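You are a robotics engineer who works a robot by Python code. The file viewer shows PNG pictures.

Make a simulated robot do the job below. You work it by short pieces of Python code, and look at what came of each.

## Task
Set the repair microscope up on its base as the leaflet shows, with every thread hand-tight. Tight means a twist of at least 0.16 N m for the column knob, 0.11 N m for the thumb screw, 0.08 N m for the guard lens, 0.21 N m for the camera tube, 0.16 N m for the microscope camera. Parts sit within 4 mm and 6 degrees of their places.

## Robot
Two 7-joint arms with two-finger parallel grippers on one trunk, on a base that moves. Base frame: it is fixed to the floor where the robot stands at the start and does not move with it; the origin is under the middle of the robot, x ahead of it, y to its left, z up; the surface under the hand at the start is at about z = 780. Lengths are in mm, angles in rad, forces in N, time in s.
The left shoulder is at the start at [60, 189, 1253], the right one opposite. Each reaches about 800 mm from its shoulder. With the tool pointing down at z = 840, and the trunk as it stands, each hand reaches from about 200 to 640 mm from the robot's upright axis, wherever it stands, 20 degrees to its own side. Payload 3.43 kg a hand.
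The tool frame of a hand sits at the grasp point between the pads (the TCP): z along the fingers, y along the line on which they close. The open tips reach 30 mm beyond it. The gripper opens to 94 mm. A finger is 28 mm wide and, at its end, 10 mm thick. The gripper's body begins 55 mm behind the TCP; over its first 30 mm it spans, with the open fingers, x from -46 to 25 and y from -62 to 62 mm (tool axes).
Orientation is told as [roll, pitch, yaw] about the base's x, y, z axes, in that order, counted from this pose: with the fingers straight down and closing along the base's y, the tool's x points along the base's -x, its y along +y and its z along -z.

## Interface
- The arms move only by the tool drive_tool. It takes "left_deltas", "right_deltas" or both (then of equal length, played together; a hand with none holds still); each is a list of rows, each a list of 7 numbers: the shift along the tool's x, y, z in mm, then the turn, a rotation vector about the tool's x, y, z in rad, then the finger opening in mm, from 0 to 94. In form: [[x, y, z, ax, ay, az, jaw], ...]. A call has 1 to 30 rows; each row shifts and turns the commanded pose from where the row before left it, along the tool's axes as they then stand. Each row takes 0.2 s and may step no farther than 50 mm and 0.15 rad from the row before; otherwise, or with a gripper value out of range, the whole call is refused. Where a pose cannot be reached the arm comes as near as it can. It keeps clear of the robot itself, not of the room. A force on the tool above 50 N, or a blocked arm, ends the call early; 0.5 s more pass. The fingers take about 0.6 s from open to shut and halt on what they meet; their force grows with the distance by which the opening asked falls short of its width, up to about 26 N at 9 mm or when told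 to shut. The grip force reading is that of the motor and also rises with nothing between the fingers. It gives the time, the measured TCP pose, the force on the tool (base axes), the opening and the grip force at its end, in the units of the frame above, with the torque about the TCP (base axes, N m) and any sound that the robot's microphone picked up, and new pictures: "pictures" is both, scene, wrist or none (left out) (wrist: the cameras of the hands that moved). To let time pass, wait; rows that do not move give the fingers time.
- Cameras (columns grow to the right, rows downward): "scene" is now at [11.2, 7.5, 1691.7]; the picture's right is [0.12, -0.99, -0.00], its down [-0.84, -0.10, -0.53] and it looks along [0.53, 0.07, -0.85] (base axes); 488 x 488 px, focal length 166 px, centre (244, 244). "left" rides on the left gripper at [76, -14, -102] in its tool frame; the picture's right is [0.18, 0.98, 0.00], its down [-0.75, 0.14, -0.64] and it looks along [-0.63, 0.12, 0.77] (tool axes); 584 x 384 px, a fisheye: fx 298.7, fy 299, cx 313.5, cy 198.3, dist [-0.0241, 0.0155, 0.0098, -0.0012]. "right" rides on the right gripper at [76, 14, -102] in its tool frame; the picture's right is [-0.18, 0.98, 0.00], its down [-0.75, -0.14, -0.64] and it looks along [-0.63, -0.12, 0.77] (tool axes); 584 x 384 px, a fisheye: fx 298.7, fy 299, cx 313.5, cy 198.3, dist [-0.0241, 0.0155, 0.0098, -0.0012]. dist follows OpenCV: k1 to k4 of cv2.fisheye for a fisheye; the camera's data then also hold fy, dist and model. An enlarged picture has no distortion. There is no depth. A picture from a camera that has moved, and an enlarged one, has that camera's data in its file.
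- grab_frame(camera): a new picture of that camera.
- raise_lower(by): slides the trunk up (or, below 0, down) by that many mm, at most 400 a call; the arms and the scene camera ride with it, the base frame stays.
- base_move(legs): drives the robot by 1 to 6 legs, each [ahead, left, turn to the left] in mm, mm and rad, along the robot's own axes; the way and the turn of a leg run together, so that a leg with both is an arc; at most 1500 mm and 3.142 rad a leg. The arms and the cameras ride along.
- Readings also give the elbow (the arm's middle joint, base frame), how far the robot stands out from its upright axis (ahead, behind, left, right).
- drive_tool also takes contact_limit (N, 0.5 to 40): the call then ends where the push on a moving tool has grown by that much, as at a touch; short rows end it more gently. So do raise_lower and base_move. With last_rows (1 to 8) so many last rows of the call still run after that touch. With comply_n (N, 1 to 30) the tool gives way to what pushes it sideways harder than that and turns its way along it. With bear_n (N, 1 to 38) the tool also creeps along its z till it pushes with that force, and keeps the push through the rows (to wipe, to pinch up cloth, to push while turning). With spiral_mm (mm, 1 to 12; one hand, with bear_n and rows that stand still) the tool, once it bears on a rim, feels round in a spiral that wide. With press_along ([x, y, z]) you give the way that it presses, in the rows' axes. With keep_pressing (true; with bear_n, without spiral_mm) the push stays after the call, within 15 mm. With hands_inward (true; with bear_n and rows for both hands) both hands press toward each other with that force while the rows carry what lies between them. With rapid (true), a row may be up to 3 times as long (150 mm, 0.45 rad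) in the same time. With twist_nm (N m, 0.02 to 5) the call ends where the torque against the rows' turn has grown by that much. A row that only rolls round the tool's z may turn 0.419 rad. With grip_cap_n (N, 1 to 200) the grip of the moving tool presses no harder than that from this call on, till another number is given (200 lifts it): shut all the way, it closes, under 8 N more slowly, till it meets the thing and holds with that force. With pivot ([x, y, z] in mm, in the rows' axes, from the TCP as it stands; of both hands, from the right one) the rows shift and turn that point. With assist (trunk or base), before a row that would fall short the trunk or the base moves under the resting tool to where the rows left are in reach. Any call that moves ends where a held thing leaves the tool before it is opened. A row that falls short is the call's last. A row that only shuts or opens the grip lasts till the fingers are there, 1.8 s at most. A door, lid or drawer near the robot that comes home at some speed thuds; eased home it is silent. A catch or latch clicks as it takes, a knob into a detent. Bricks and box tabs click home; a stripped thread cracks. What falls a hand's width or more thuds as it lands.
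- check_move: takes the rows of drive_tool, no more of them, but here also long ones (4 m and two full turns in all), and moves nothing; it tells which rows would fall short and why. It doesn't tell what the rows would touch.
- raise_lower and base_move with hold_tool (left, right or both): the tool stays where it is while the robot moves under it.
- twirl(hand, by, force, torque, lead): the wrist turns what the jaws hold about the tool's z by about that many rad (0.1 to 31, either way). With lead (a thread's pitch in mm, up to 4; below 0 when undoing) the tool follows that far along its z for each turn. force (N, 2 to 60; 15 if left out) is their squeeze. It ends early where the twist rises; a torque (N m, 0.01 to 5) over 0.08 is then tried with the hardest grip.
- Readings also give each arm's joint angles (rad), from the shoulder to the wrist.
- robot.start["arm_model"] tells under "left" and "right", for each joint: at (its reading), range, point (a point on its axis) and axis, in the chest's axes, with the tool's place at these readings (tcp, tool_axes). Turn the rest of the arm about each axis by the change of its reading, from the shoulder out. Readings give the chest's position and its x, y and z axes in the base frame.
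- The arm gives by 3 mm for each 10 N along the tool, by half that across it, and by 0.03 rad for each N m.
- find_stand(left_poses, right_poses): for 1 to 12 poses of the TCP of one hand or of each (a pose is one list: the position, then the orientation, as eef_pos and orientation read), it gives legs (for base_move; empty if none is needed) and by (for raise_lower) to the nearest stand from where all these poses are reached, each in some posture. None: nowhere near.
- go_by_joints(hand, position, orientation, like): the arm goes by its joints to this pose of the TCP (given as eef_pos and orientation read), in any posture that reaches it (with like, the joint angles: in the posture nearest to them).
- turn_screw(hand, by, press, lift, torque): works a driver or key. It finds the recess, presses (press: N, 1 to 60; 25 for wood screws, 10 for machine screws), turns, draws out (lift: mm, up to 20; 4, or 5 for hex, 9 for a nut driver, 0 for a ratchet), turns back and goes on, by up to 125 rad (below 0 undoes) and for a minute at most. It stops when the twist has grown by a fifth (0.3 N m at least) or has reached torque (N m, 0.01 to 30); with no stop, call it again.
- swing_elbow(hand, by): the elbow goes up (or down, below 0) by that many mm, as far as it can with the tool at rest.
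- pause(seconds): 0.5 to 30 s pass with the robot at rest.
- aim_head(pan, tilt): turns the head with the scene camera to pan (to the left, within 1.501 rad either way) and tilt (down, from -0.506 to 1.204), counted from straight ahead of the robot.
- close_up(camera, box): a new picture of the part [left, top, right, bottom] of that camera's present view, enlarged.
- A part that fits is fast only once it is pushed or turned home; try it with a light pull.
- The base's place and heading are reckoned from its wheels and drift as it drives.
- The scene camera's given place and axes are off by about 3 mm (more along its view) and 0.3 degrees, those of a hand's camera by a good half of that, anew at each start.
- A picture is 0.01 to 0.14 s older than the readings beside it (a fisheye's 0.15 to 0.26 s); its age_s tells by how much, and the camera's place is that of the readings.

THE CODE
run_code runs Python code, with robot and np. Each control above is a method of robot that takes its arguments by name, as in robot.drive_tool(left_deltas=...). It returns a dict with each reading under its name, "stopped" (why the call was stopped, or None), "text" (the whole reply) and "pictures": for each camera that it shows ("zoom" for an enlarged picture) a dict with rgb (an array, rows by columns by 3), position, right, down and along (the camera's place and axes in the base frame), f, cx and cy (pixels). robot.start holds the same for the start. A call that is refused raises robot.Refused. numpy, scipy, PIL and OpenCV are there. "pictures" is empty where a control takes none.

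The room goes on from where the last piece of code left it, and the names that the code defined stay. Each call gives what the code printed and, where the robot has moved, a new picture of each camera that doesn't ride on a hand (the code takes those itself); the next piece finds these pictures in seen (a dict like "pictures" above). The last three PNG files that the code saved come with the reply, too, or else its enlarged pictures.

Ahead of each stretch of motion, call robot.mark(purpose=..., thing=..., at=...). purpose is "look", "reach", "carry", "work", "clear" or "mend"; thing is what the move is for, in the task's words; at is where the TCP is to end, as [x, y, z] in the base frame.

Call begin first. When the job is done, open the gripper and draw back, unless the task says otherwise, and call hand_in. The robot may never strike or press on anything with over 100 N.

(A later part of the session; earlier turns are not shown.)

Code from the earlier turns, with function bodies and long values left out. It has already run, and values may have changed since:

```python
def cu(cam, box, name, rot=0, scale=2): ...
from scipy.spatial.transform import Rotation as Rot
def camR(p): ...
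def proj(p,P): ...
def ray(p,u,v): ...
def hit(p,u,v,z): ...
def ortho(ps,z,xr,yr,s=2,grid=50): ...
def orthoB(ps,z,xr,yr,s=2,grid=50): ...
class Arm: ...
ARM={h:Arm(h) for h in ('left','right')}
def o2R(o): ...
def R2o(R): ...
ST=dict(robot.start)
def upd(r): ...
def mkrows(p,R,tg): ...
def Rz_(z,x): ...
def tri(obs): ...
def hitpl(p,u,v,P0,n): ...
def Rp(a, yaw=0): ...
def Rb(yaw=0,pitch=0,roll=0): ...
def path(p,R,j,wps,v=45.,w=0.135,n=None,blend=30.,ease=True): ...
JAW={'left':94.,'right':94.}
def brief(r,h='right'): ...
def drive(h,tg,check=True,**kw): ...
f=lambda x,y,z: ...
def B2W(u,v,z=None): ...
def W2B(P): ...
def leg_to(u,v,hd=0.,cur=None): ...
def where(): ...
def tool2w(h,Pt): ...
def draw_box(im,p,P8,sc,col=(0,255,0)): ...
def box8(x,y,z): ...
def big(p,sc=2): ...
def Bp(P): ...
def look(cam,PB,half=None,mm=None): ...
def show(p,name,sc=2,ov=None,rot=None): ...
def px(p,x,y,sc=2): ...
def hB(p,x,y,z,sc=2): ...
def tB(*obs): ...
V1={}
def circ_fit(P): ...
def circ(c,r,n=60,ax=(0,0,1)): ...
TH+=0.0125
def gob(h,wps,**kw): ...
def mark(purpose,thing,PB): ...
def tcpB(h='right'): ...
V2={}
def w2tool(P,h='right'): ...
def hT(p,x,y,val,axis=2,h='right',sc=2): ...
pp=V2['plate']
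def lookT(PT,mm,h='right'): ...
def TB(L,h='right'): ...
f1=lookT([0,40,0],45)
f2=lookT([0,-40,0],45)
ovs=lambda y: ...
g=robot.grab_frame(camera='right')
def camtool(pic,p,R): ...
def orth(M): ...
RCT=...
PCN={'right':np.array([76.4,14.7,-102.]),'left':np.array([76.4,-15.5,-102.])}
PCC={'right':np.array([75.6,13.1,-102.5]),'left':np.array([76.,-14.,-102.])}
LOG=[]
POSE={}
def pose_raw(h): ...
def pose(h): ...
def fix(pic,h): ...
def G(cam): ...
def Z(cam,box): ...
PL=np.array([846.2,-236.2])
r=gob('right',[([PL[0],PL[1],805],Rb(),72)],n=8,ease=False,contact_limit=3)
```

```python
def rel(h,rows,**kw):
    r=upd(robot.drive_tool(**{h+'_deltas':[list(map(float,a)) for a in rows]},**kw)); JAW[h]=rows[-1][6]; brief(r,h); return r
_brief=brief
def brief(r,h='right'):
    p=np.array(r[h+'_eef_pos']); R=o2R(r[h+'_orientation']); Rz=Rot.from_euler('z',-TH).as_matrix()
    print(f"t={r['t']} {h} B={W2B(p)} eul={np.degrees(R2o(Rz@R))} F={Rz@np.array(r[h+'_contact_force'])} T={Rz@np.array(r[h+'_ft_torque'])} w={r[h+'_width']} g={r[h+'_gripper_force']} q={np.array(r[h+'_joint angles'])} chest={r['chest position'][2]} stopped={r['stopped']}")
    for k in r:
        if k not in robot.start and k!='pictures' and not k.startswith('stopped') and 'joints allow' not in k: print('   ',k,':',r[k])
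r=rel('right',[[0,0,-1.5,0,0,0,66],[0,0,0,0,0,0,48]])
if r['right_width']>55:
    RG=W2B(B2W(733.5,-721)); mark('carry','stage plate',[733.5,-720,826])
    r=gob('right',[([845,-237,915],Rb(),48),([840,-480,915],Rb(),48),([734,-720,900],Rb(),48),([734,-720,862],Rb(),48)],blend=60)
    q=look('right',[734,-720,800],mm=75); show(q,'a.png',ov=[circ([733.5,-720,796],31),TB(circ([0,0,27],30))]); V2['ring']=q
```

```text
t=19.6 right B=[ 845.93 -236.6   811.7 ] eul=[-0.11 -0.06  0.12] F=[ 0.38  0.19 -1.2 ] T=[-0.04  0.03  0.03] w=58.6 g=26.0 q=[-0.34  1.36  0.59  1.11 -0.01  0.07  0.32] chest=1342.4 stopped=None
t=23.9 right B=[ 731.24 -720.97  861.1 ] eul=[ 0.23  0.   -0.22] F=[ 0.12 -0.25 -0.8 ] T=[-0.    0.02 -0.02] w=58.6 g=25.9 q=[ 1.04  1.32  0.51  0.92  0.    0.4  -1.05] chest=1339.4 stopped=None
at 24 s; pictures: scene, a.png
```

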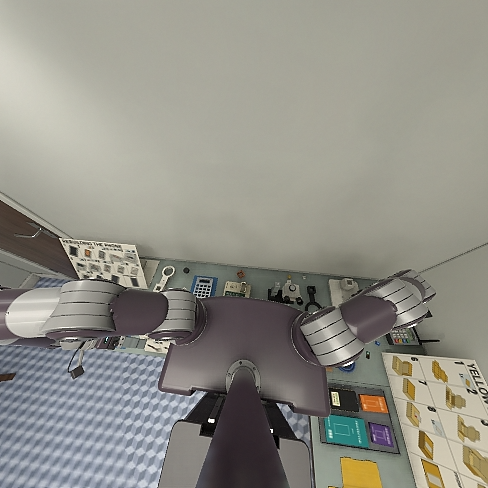

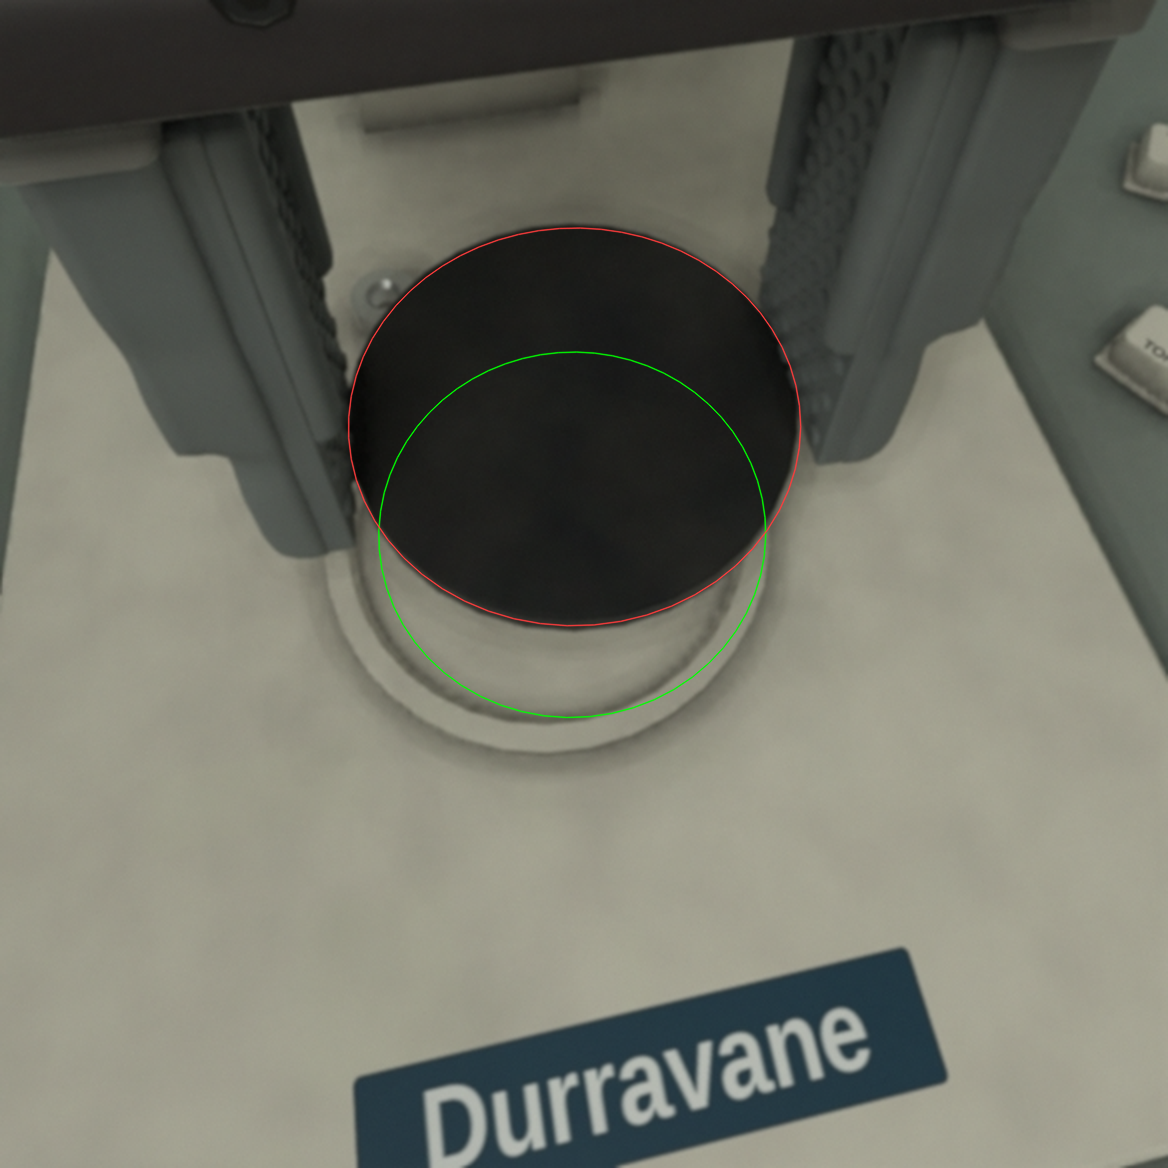

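```python
def fixold(pic,h='right'):
    pic=dict(pic); Rc=orth(camR(pic)).T@RCT[h]; pic['position']=np.array(pic['position'])+Rc@(PCC[h]-PCN[h]); return pic
for k in V1: V1[k]=[fixold(a) for a in V1[k]] if isinstance(V1[k],list) else fixold(V1[k])
b=V1['base']; q=V2['ring']
for a,c in (((354,1078),(637,1076)),((906,947),(912,1001)),((947,1080),(952,1071)),((363,133),(352,396)),((582,103),(497,366)),((381,293),(440,556))):
    print(tB((q,*a),(b,*c)))
for z in (796,800,803): print(z,circ_fit([hB(q,*a,z) for a in ((327,570),(360,662),(440,731),(545,753),(660,722),(735,650),(767,570))]),circ_fit([hB(b,*a,z) for a in ((464,680),(565,581),(770,790),(672,889),(490,612),(745,860))]))
for L in LOG: print(L[1],W2B(L[2]),W2B(L[4]))
```

```text
(array([ 667.69, -682.07,  801.53]), [array([-0. ,  1.5]), array([-0.4, -0.8])])
(array([ 667.64, -748.95,  804.03]), [array([0.3, 1.9]), array([-0.5, -1.1])])
(array([ 654.56, -748.66,  804.25]), [array([0.3, 1.2]), array([-0.5, -0.6])])
(array([ 823.44, -693.88,  800.81]), [array([-2.3,  4. ]), array([ 1.5, -3.1])])
(array([ 824.84, -739.81,  798.45]), [array([-1.5,  2.2]), array([ 1.1, -1.7])])
(array([ 778.2 , -694.31,  804.67]), [array([-1.4,  2.7]), array([ 0.6, -2.1])])
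796 (array([ 733.85, -715.99]), np.float64(35.41742630353019), np.float64(0.11652357286676818)) (array([ 733.93, -721.04]), np.float64(35.43533828057347), np.float64(0.20317567147370852))
800 (array([ 732.01, -715.79]), np.float64(34.57375679394994), np.float64(0.11374789446617228)) (array([ 733.37, -718.69]), np.float64(35.13318410594782), np.float64(0.20144320946901928))
803 (array([ 730.62, -715.63]), np.float64(33.94100466176738), np.float64(0.11166613566142303)) (array([ 732.96, -716.93]), np.float64(34.90656847496882), np.float64(0.2001438629496164))
15.6 [ 845.05 -236.09  875.7 ] [ 845.76 -236.19  876.63]
17.1 [ 845.32 -237.45  816.5 ] [ 844.95 -237.6   814.73]
18.9 [ 845.39 -236.31  810.9 ] [ 845.43 -234.73  810.18]
19.6 [ 845.93 -236.6   811.7 ] [ 846.13 -236.15  810.16]
23.9 [ 731.24 -720.97  861.1 ] [ 732.35 -720.15  861.44]
at 24 s; pictures: none, as the robot has not moved
```

```python
r=gob('right',[([733.6,-716,845],Rb(),48),([733.6,-716,834],Rb(),48)],n=4)
q=look('right',[734,-716,800],mm=55); show(q,'a.png',ov=[circ([733.85,-716,796],35.4),TB(circ([0,0,27],30))]); V2['ring2']=q; print(tcpB())
```

```text
t=25.1 right B=[ 736.31 -714.25  834.4 ] eul=[-0.11  0.    0.12] F=[0.07 0.19 0.1 ] T=[-0.01  0.    0.01] w=58.6 g=25.8 q=[ 1.02  1.42  0.48  0.85 -0.01  0.38 -1.04] chest=1339.4 stopped=None
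[ 735.7  -714.89  834.77]
at 25 s; pictures: scene, a.png
```

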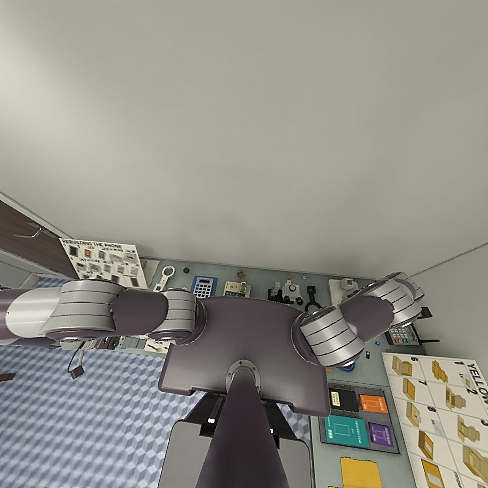

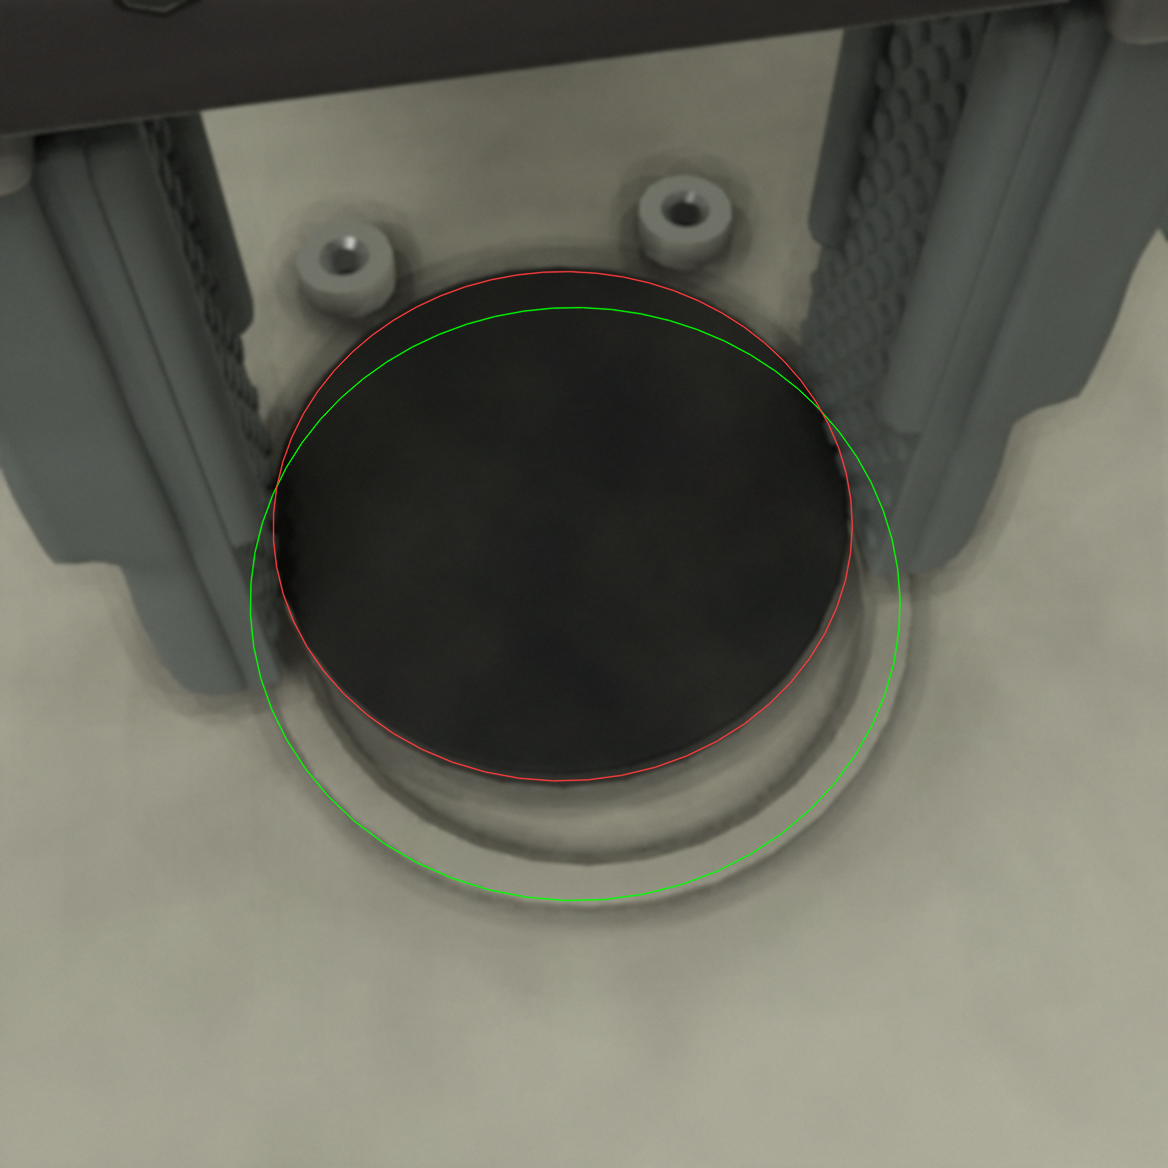

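```python
for z in (796,797,798): print(z,circ_fit([hB(q,*a,z) for a in ((275,710),(335,800),(450,878),(585,906),(740,872),(860,768),(911,610))]),hB(q,345,259,z+4),hB(q,685,209,z+4))
CMD={'right':pose('right'),'left':pose('left')}
def start(h): return CMD[h]
def after(h,r,end,gain=0.25):
    pm,Rm=pose(h)
    if r['stopped'] or end is None: CMD[h]=(pm,Rm)
    else:
        e=pm-end[0]
        if np.linalg.norm(e)>4: print('   (off commanded by',Rot.from_euler('z',-TH).apply(e),')')
        CMD[h]=(end[0]+gain*e, end[1]@Rot.from_rotvec(gain*Rot.from_matrix(end[1].T@Rm).as_rotvec()).as_matrix())
def drive(h,tg,check=True,gain=0.25,**kw):
    p,R=CMD[h]; rows=mkrows(p,R,tg); r=None
    if check:
        c=robot.check_move(**{h+'_deltas':rows[:30]})['text']
        if 'fall short' in c: print('CHECK:',c); raise RuntimeError('short')
    for i in range(0,len(rows),30):
        part=rows[i:i+30]
        r=upd(robot.drive_tool(**{h+'_deltas':part},**kw)); JAW[h]=part[-1][6]
        if r['stopped']: break
    after(h,r,None if ('bear_n' in kw or 'comply_n' in kw) else tg[-1][:2],gain)
    return r
def gob(h,wps,**kw):
    pk={k:kw.pop(k) for k in ('v','w','n','blend','ease') if k in kw}
    p,R=CMD[h]; r=drive(h,path(p,R,JAW[h],[(Bp(a[0]),a[1],a[2]) for a in wps],**pk),**kw); brief(r,h); return r
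def rel(h,rows,gain=0.0,**kw):
    p,R=CMD[h]
    for a in rows: p=p+R@np.array(a[:3],float); R=R@Rot.from_rotvec(a[3:6]).as_matrix()
    r=upd(robot.drive_tool(**{h+'_deltas':[list(map(float,a)) for a in rows]},**kw)); JAW[h]=rows[-1][6]
    after(h,r,None if ('bear_n' in kw or 'comply_n' in kw or 'pivot' in kw) else (p,R),gain); brief(r,h); return r
r=gob('right',[([733.0,-716.6,831],Rb(),48),([733.0,-716.6,821],Rb(),48)],n=8,ease=False,contact_limit=4,blend=1)
q=look('right',[734,-716,800],mm=55); show(q,'a.png',ov=[circ([733,-716.6,797],35.4),TB(circ([0,0,27],30))]); print(tcpB())
```

```text
796 (array([ 733.55, -716.81]), np.float64(35.7202113519353), np.float64(0.13309600939071942)) [ 778.4  -694.77  800.  ] [ 778.98 -738.88  800.  ]
797 (array([ 733.03, -716.71]), np.float64(35.46748374406932), np.float64(0.1321543286294542)) [ 777.54 -694.82  801.  ] [ 778.11 -738.61  801.  ]
798 (array([ 732.51, -716.6 ]), np.float64(35.214756136260824), np.float64(0.1312126478413731)) [ 776.68 -694.87  802.  ] [ 777.25 -738.34  802.  ]
t=26.5 right B=[ 734.04 -716.22  830.7 ] eul=[0.   0.   0.12] F=[ 0.91 -0.42  1.6 ] T=[ 0.04 -0.   -0.01] w=58.6 g=26.7 q=[ 1.03  1.44  0.48  0.83 -0.    0.39 -1.04] chest=1339.4 stopped=stopped in row 5 (right hand): the force on the tool changed by as much as was asked; the commanded pose now lies on the row's line, as far along as the tool got
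[ 734.12 -716.09  830.37]
at 27 s; pictures: scene, a.png
```

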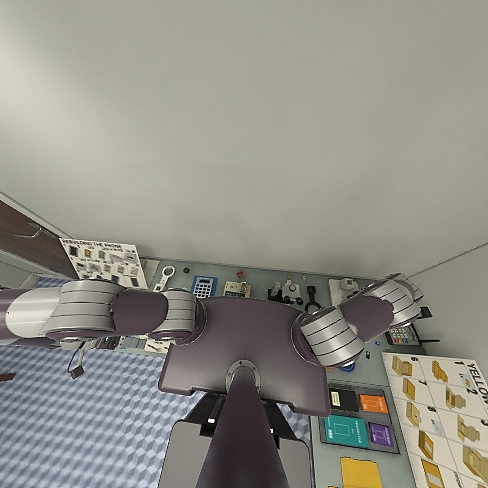

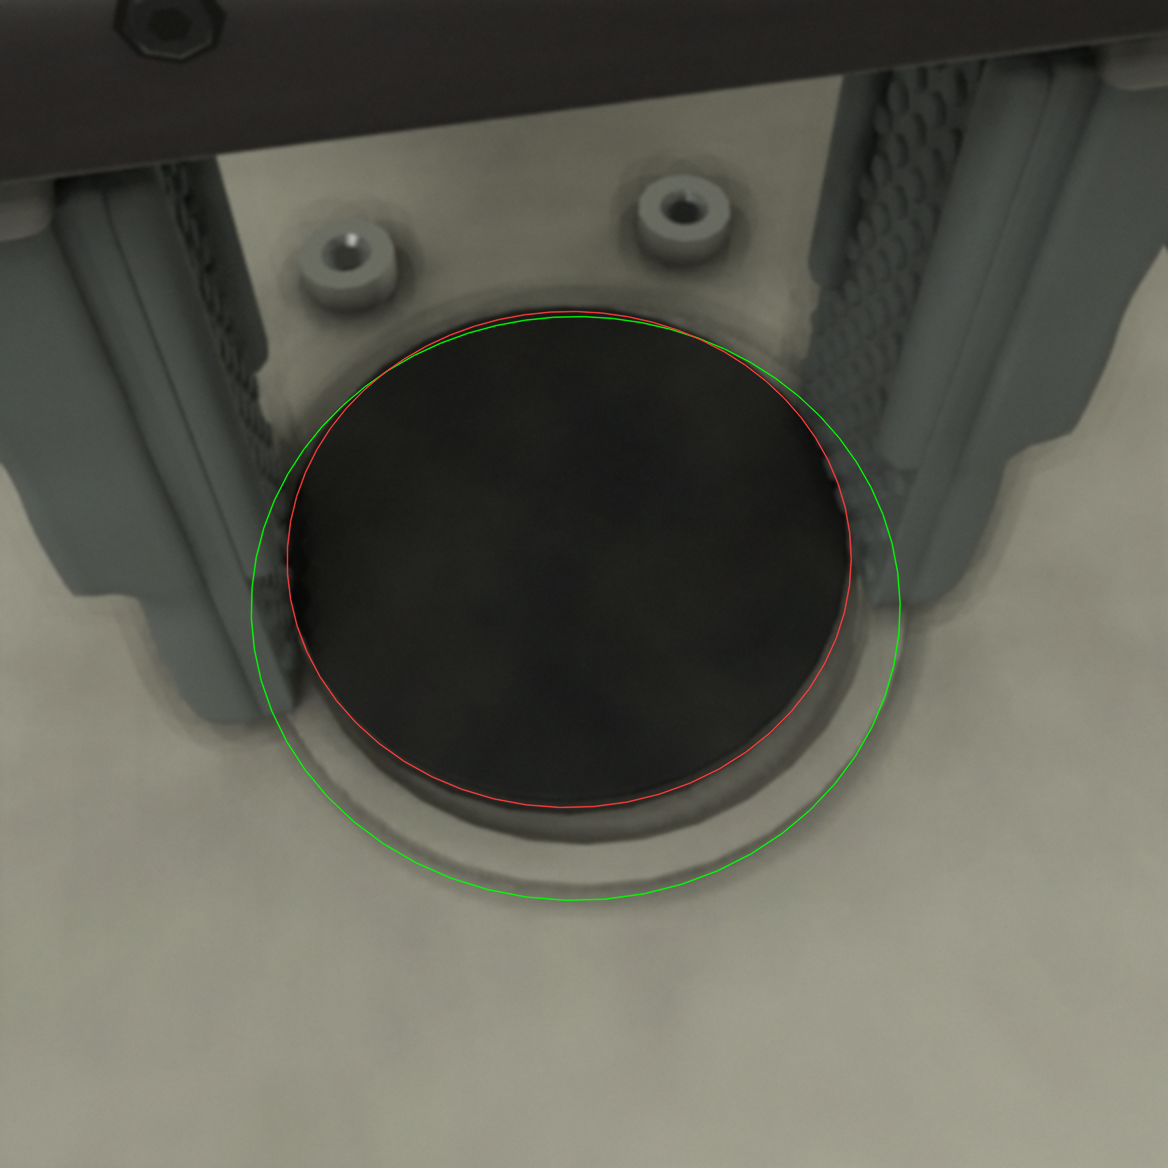

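```python
q2=lookT([15,0,30],42); 
show(q2,'a.png',ov=[TB(circ([0,0,30],35)),TB(circ([0,0,26.5],30))])
print(circ_fit([hT(q,*a,30) for a in ((297,742),(380,826),(480,872),(585,885),(700,865),(810,800),(880,712),(903,620))]))
```

```text
(array([ 1.27, -0.8 ]), np.float64(35.01938397103135), np.float64(0.19425421178809898))
at 27 s; pictures: a.png
```

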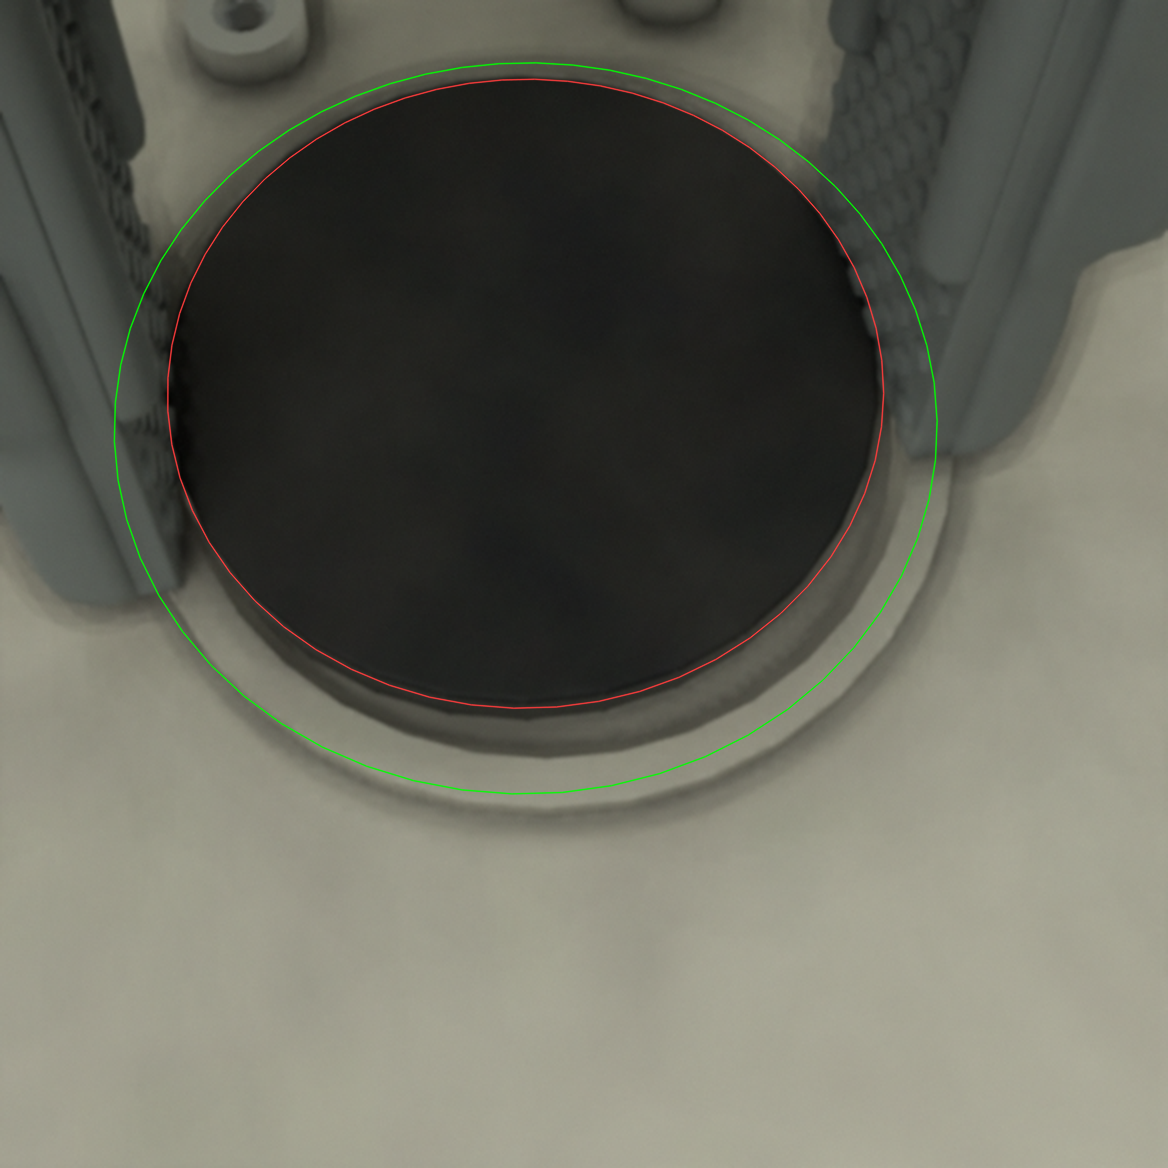

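```python
r=rel('right',[[0.7,-0.4,-0.6,0,0,0,48],[0.7,-0.4,0,0,0,0,48],[0,0,0,0,0,0,48],[0,0,0,0,0,0,48]])
q2=lookT([15,0,30],42); 
show(q2,'a.png',ov=[TB(circ([0,0,30.4],35)),TB(circ([0,0,26.5],30))])
```

```text
t=27.4 right B=[ 731.97 -717.62  831.  ] eul=[0.   0.11 0.12] F=[0.25 0.12 0.6 ] T=[-0.03  0.   -0.01] w=58.6 g=25.9 q=[ 1.03  1.44  0.48  0.83 -0.01  0.39 -1.04] chest=1339.4 stopped=None
    left_mean force : [-0.04, 0.29, 0.27]
    right_mean force : [-0.17, 0.03, 0.08]
at 27 s; pictures: scene, a.png
```

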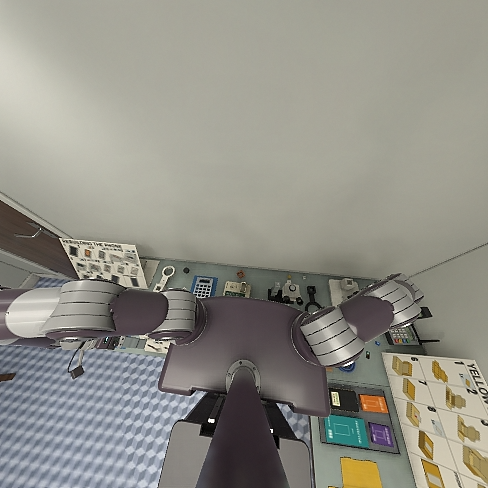

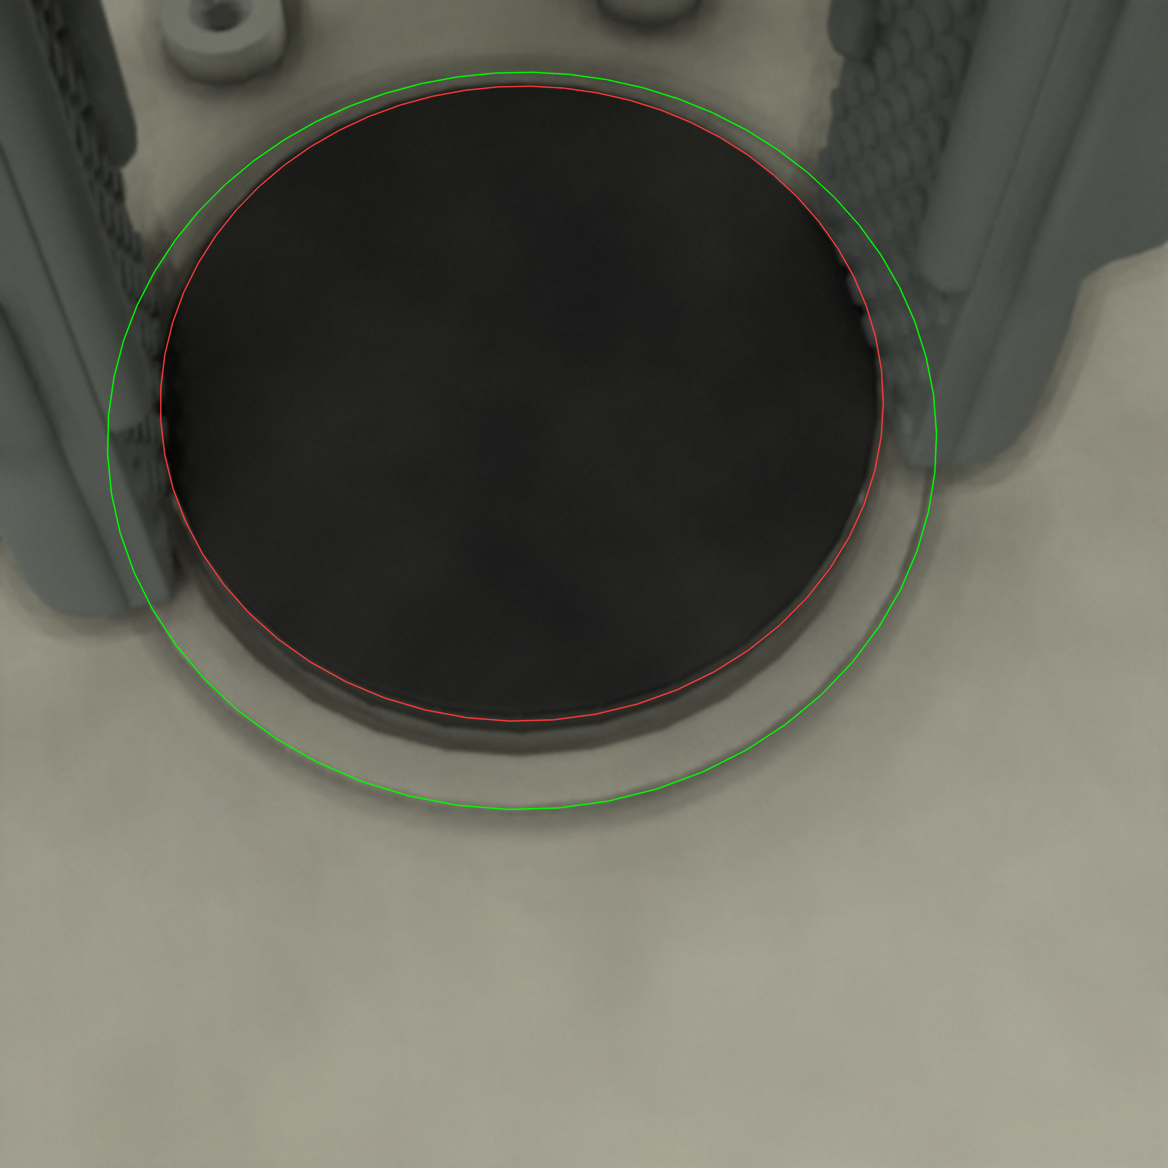

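```python
r=rel('right',[[0,0,0,0,0,0,66],[0,0,-4,0,0,0,66],[0,0,-6,0,0,0,66],[0,0,0,0,0,0,66]]); print(r['text'].split('\n')[-3:])
q2=lookT([5,0,40],50); 
show(q2,'a.png',ov=[TB(circ([0,0,40.4],35)),TB(circ([0,0,38.4],30))]); V2['ring3']=q2
```

```text
t=28.7 right B=[ 731.5  -717.46  842.3 ] eul=[0.   0.   0.12] F=[ 0.25 -0.19 -0.5 ] T=[-0.01 -0.04 -0.01] w=65.5 g=0.0 q=[ 1.03  1.39  0.5   0.87 -0.01  0.38 -1.05] chest=1339.4 stopped=None
['chest position: [477.4, -12.0, 1339.4]', 'chest axes: [[0.9511, 0.3089, 0.0001], [-0.3089, 0.9511, 0.0001], [0.0, -0.0001, 1.0]]', 'head pan, tilt: [0.122, 1.007]']
at 29 s; pictures: scene, a.png
```

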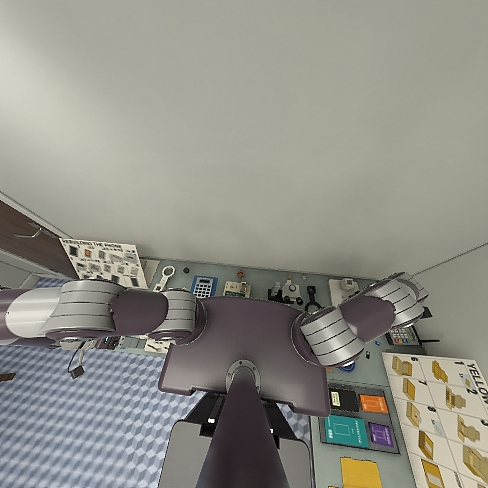

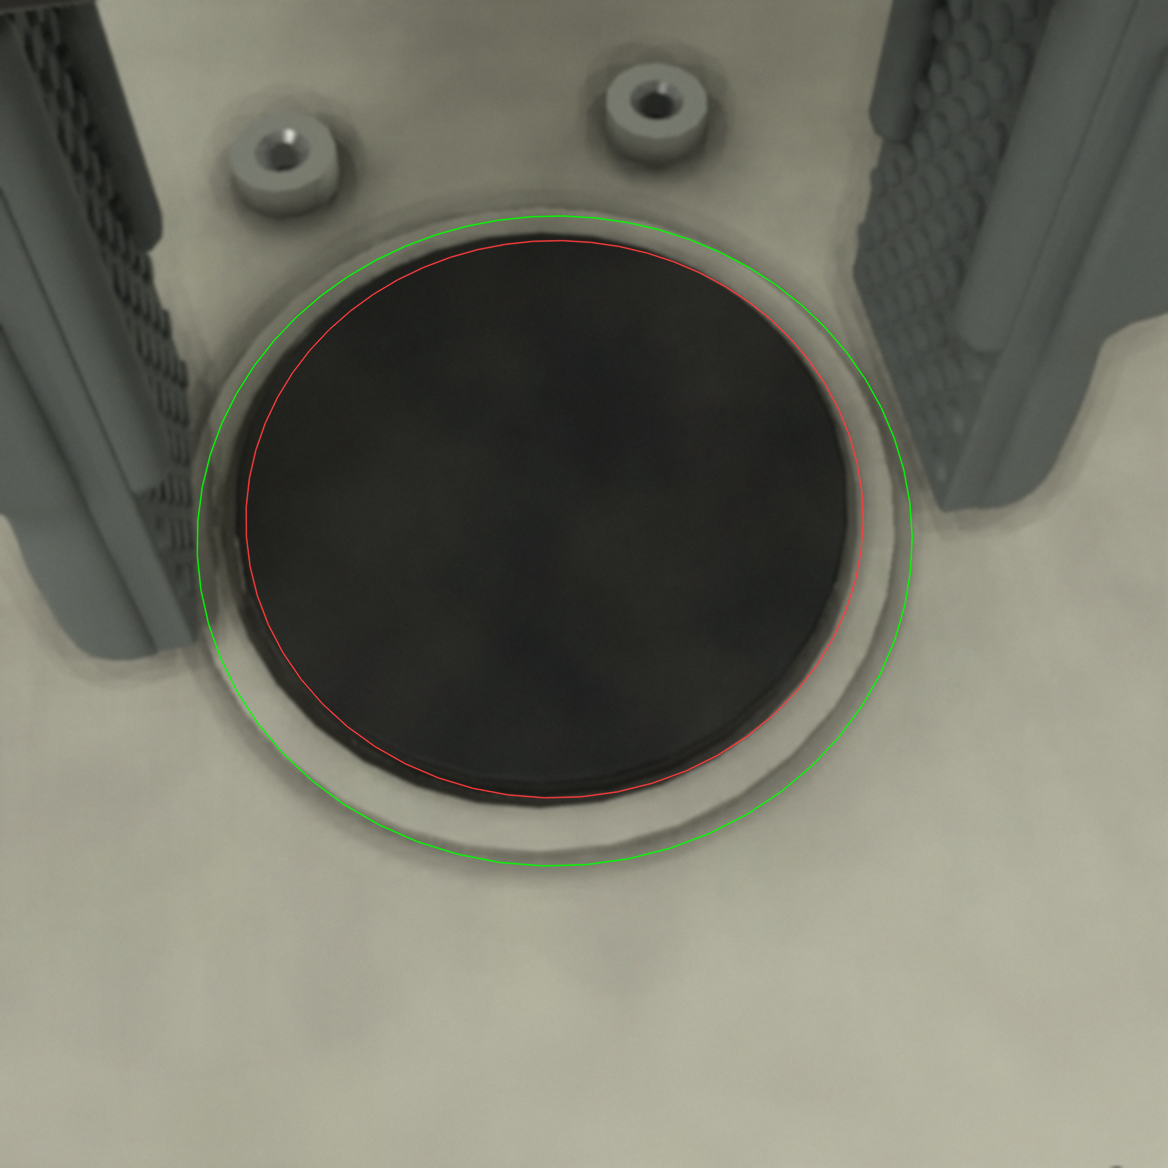

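```python
mark('work','stage plate',[732,-717,831])
r=rel('right',[[0,0.5,1,0,0,0,45],[0,0.5,2,0,0,0,28]]+[[0,0,2,0,0,0,28]]*7,contact_limit=10); print(r['text'].split('\n')[-3:]); print(tcpB())
q2=lookT([5,0,30],50); 
show(q2,'a.png',ov=[TB(circ([0,0,32],35)),TB(circ([0,0,30],30))]); V2['ring4']=q2
```

```text
t=30.9 right B=[ 730.72 -716.35  832.1 ] eul=[0.   0.   0.12] F=[-0.64 -0.63  1.  ] T=[ 0.03 -0.02 -0.05] w=28.0 g=0.1 q=[ 1.03  1.43  0.48  0.84 -0.    0.38 -1.05] chest=1339.3 stopped=stopped in row 9 (right hand): the force on the tool changed by as much as was asked; the commanded pose now lies on the row's line, as far along as the tool got
['chest axes: [[0.9511, 0.3089, 0.0001], [-0.3089, 0.9511, 0.0], [-0.0001, 0.0, 1.0]]', 'head pan, tilt: [0.122, 1.007]', "stopped in row 9 (right hand): the force on the tool changed by as much as was asked; the commanded pose now lies on the row's line, as far along as the tool got"]
[ 730.56 -716.68  832.26]
at 31 s; pictures: scene, a.png
```

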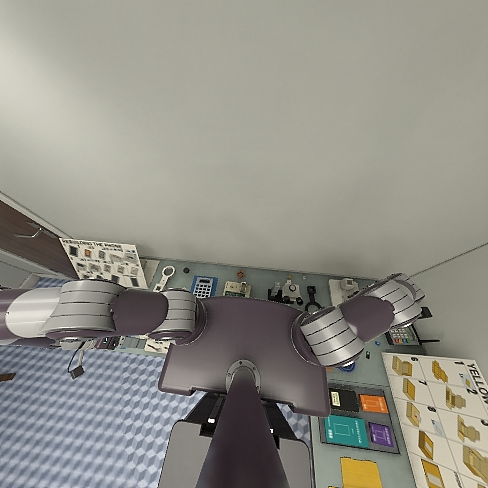

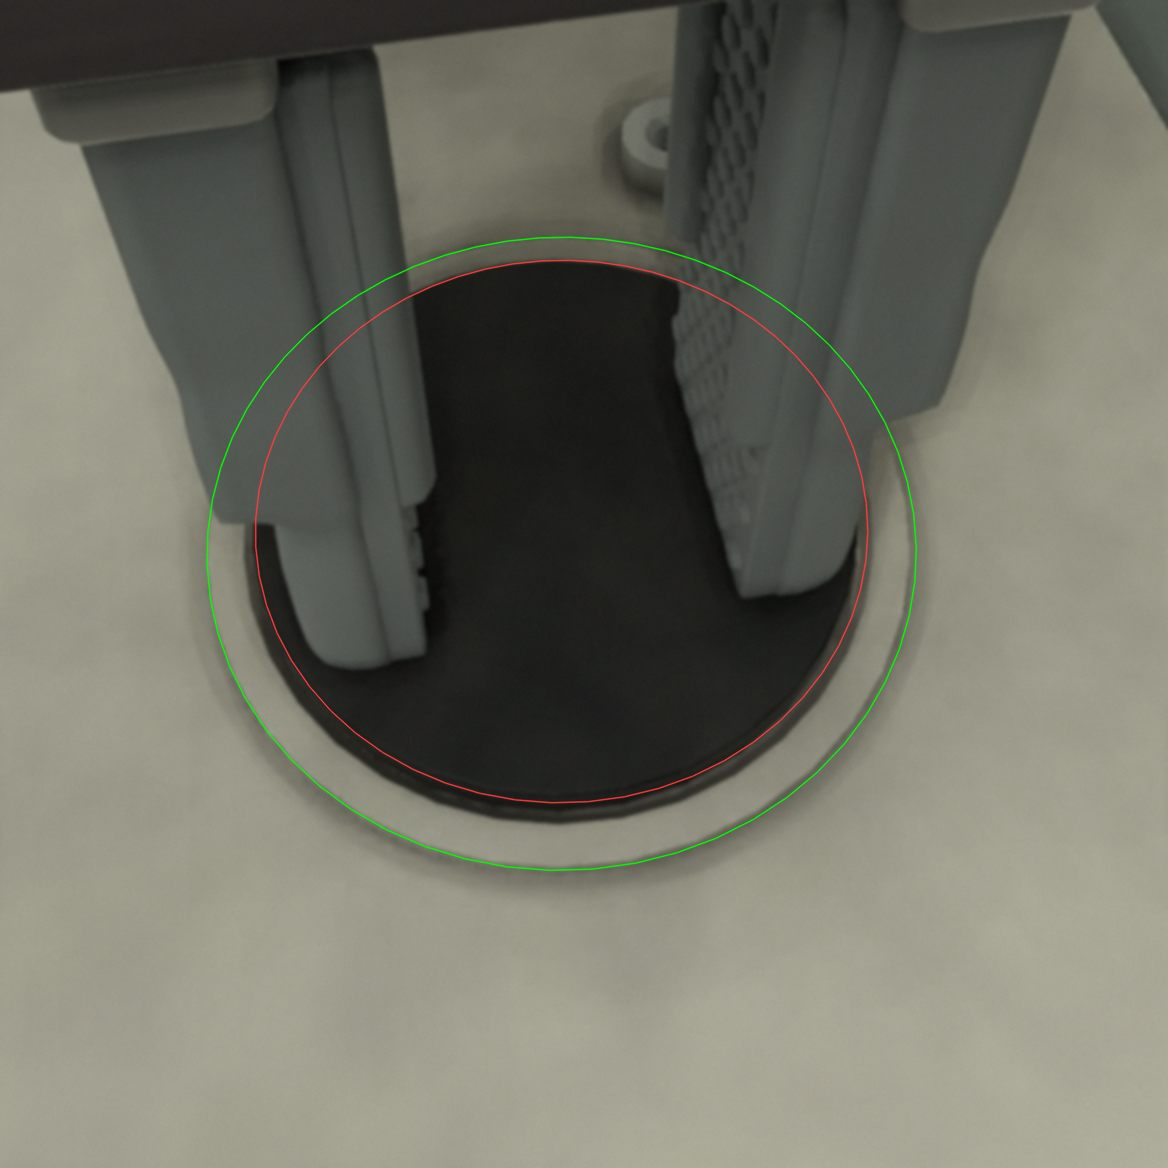

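```python
q=V2['ring3']; print(hB(q,283,156,802),hB(q,656,103,802), circ_fit([hB(q,*a,800) for a in ((240,710),(350,800),(545,851),(720,812),(850,700),(893,540),(540,208),(300,295),(800,300))]))
q=look('left',[470,-330,810],mm=90); show(q,'a.png'); LV={'rack':q}
p,R=CMD['right']; x,y,hh=ST['robot x, y, heading']
def rob2w(a,b,z,cur=None):
    x,y,hh=cur or ST['robot x, y, heading']; return np.array([x+a*np.cos(hh)-b*np.sin(hh),y+a*np.sin(hh)+b*np.cos(hh),z])
for a in (240,220,200,180):
    tg=[(p+[0,0,80],R,30),(rob2w(300,-350,960),R,30),(rob2w(a+20,-120,950),R,30),(rob2w(a,-95,900),R,30),(rob2w(a,-95,830),R,30),(rob2w(a,-130,830),R,30),(rob2w(a,-180,830),R,30)]
    print(a,robot.check_move(right_deltas=mkrows(p,R,tg))['text'][:200])
```

```text
[ 779.84 -693.89  802.  ] [ 780.08 -738.23  802.  ] (array([ 733.59, -716.36]), np.float64(35.47980933937535), np.float64(0.6249348463639421))
240 every row is in reach
220 every row is in reach
200 every row is in reach
180 right hand would fall short: row 4, 5 (row 4: the arm would meet the robot's body; short by 52.0 mm and 0.0 rad; another posture of the arm reaches the last pose; with assist the robot looks for a pla
at 31 s; pictures: scene, a.png
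```

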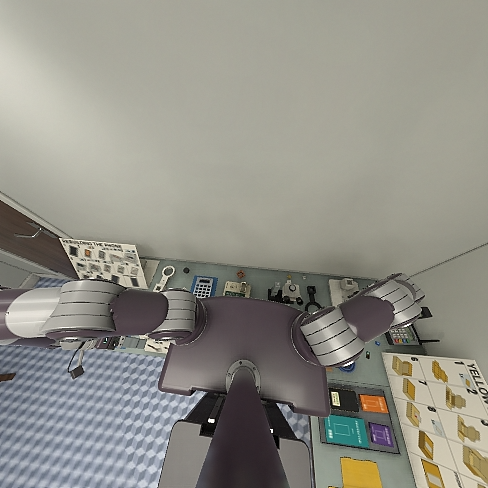

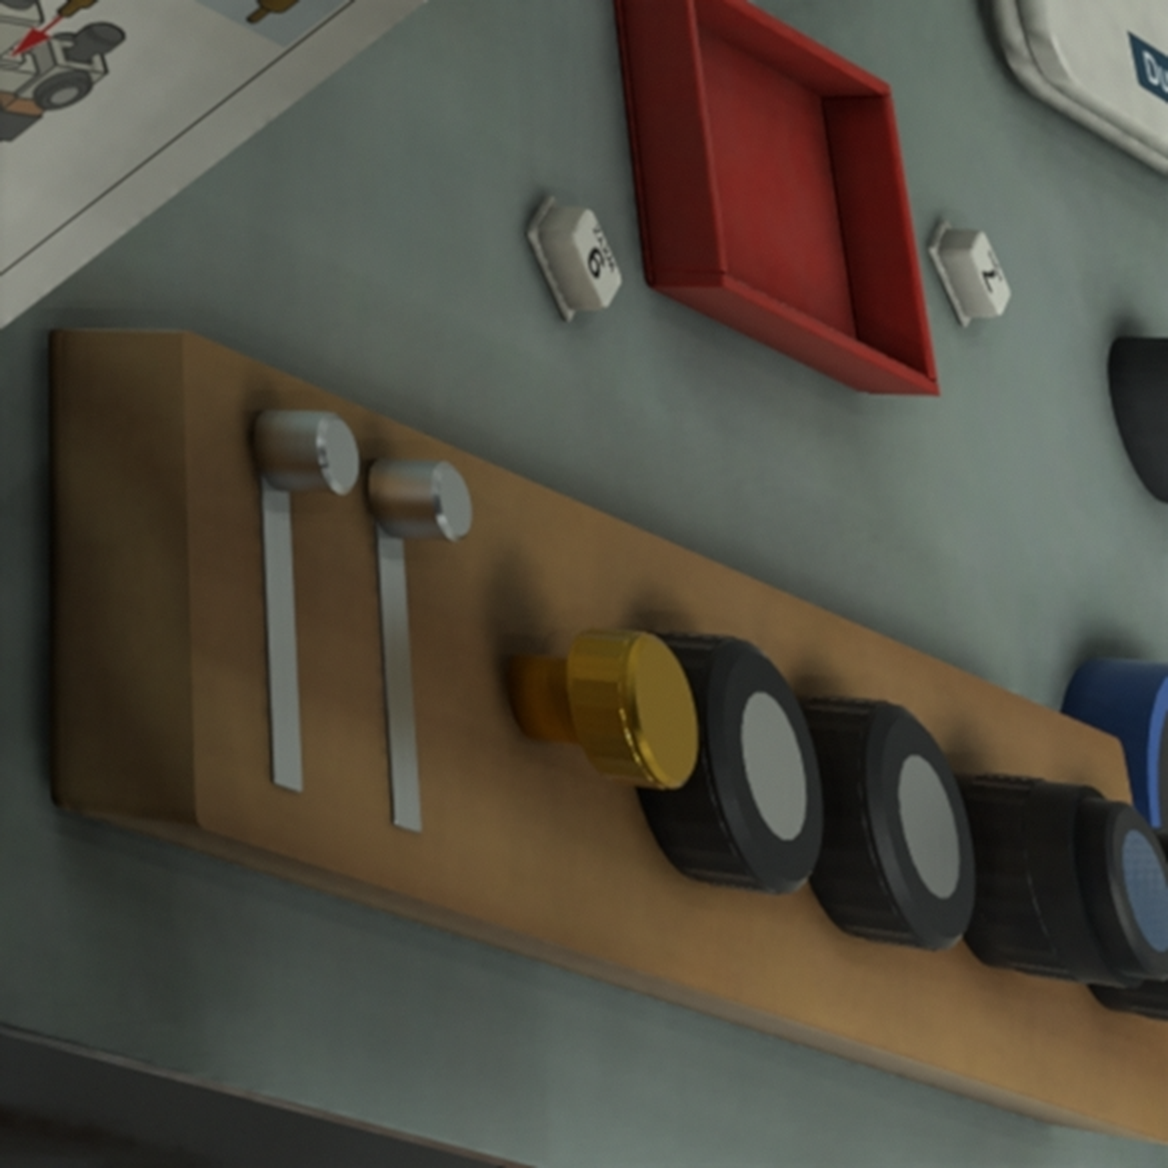

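```python
def zover(p,PB,x,y):
    "height of the point above PB seen at pixel x,y"
    q_=px(p,x,y); d=ray(*q_); o=np.array(p['position']); w=B2W(PB[0],PB[1]); t=((w-o[:2])@d[:2])/(d[:2]@d[:2]); X=o+t*d
    return round(X[2],1), round(float(np.linalg.norm(X[:2]-w)),1)
q=LV['rack']; c1=hB(q,54,331,780.5); c2=hB(q,56,803,780.5); print(c1,zover(q,c1,186,333),c2,zover(q,c2,196,823))
zt=zover(q,c1,186,333)[0]
for nm,a,b_ in (('clip1',(277,450),(339,454)),('clip2',(390,499),(453,501)),('thumb',(530,698),(664,710))):
    c=hB(q,*a,zt); print(nm,c,zover(q,c,*b_))
print('blade ends',hB(q,288,788,zt+1),hB(q,408,828,zt+1))
t_=hB(q,650,286,780.5); print('tray',t_,zover(q,t_,725,280))
```

```text
[ 491.37 -222.11  780.5 ] (np.float64(807.9), 0.0) [ 422.22 -221.29  780.5 ] (np.float64(807.2), 0.2)
clip1 [ 479.19 -248.34  807.9 ] (np.float64(820.0), 0.2)
clip2 [ 478.87 -283.48  807.9 ] (np.float64(820.2), 0.2)
thumb [ 456.38 -325.36  807.9 ] (np.float64(833.0), 0.1)
blade ends [ 430.51 -245.14  808.9 ] [ 430.55 -280.42  808.9 ]
tray [ 549.54 -440.2   780.5 ] (np.float64(797.8), 1.2)
at 31 s; pictures: none, as the robot has not moved
```

```python
def bmove(legs,**kw):
    r=upd(robot.base_move(legs=legs,**kw))
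    for h in ('left','right'): CMD[h]=pose(h)
    print('t',r['t'],'stopped',r['stopped'],end=' '); where(); return r
mark('clear','stage plate',[720,-700,920])
r=gob('right',[([731,-716,880],Rb(),28),([720,-690,925],Rb(),28)])
mark('reach','stage clip',[479,-283.5,840])
bmove([leg_to(255,-153)])
r=gob('right',[([500,-450,935],Rb(),28),([479,-283.5,905],Rb(),28),([479,-283.5,875],Rb(),28)],blend=60)
def still(h='right',n=1): return rel(h,[[0,0,0,0,0,0,JAW[h]]]*n)
q=look('right',[460,-283,812],mm=55); show(q,'a.png',ov=[circ([479,-283.5,820],6),circ([479,-248.3,820],6)]); V3={'clip':q}
show(G('right'),'b.png',rot=True)
```

```text
t=32.2 right B=[ 721.27 -688.23  925.9 ] eul=[ 0.11 -0.06  0.12] F=[-0.8  -0.78  0.1 ] T=[0.02 0.03 0.01] w=28.3 g=0.0 q=[ 1.02  0.99  0.66  1.21  0.01  0.29 -1.04] chest=1339.4 stopped=None
t 34.3 stopped None robot at [ 254.52 -155.37] heading 0.12
t=37.7 right B=[ 482.29 -282.31  874.9 ] eul=[0.   0.11 0.12] F=[0.64 0.63 0.9 ] T=[-0.01  0.01  0.  ] w=28.3 g=0.0 q=[-0.34  0.69  1.45  1.29 -0.01 -0.28  0.34] chest=1340.2 stopped=None
at 38 s; pictures: scene, a.png, b.png
```

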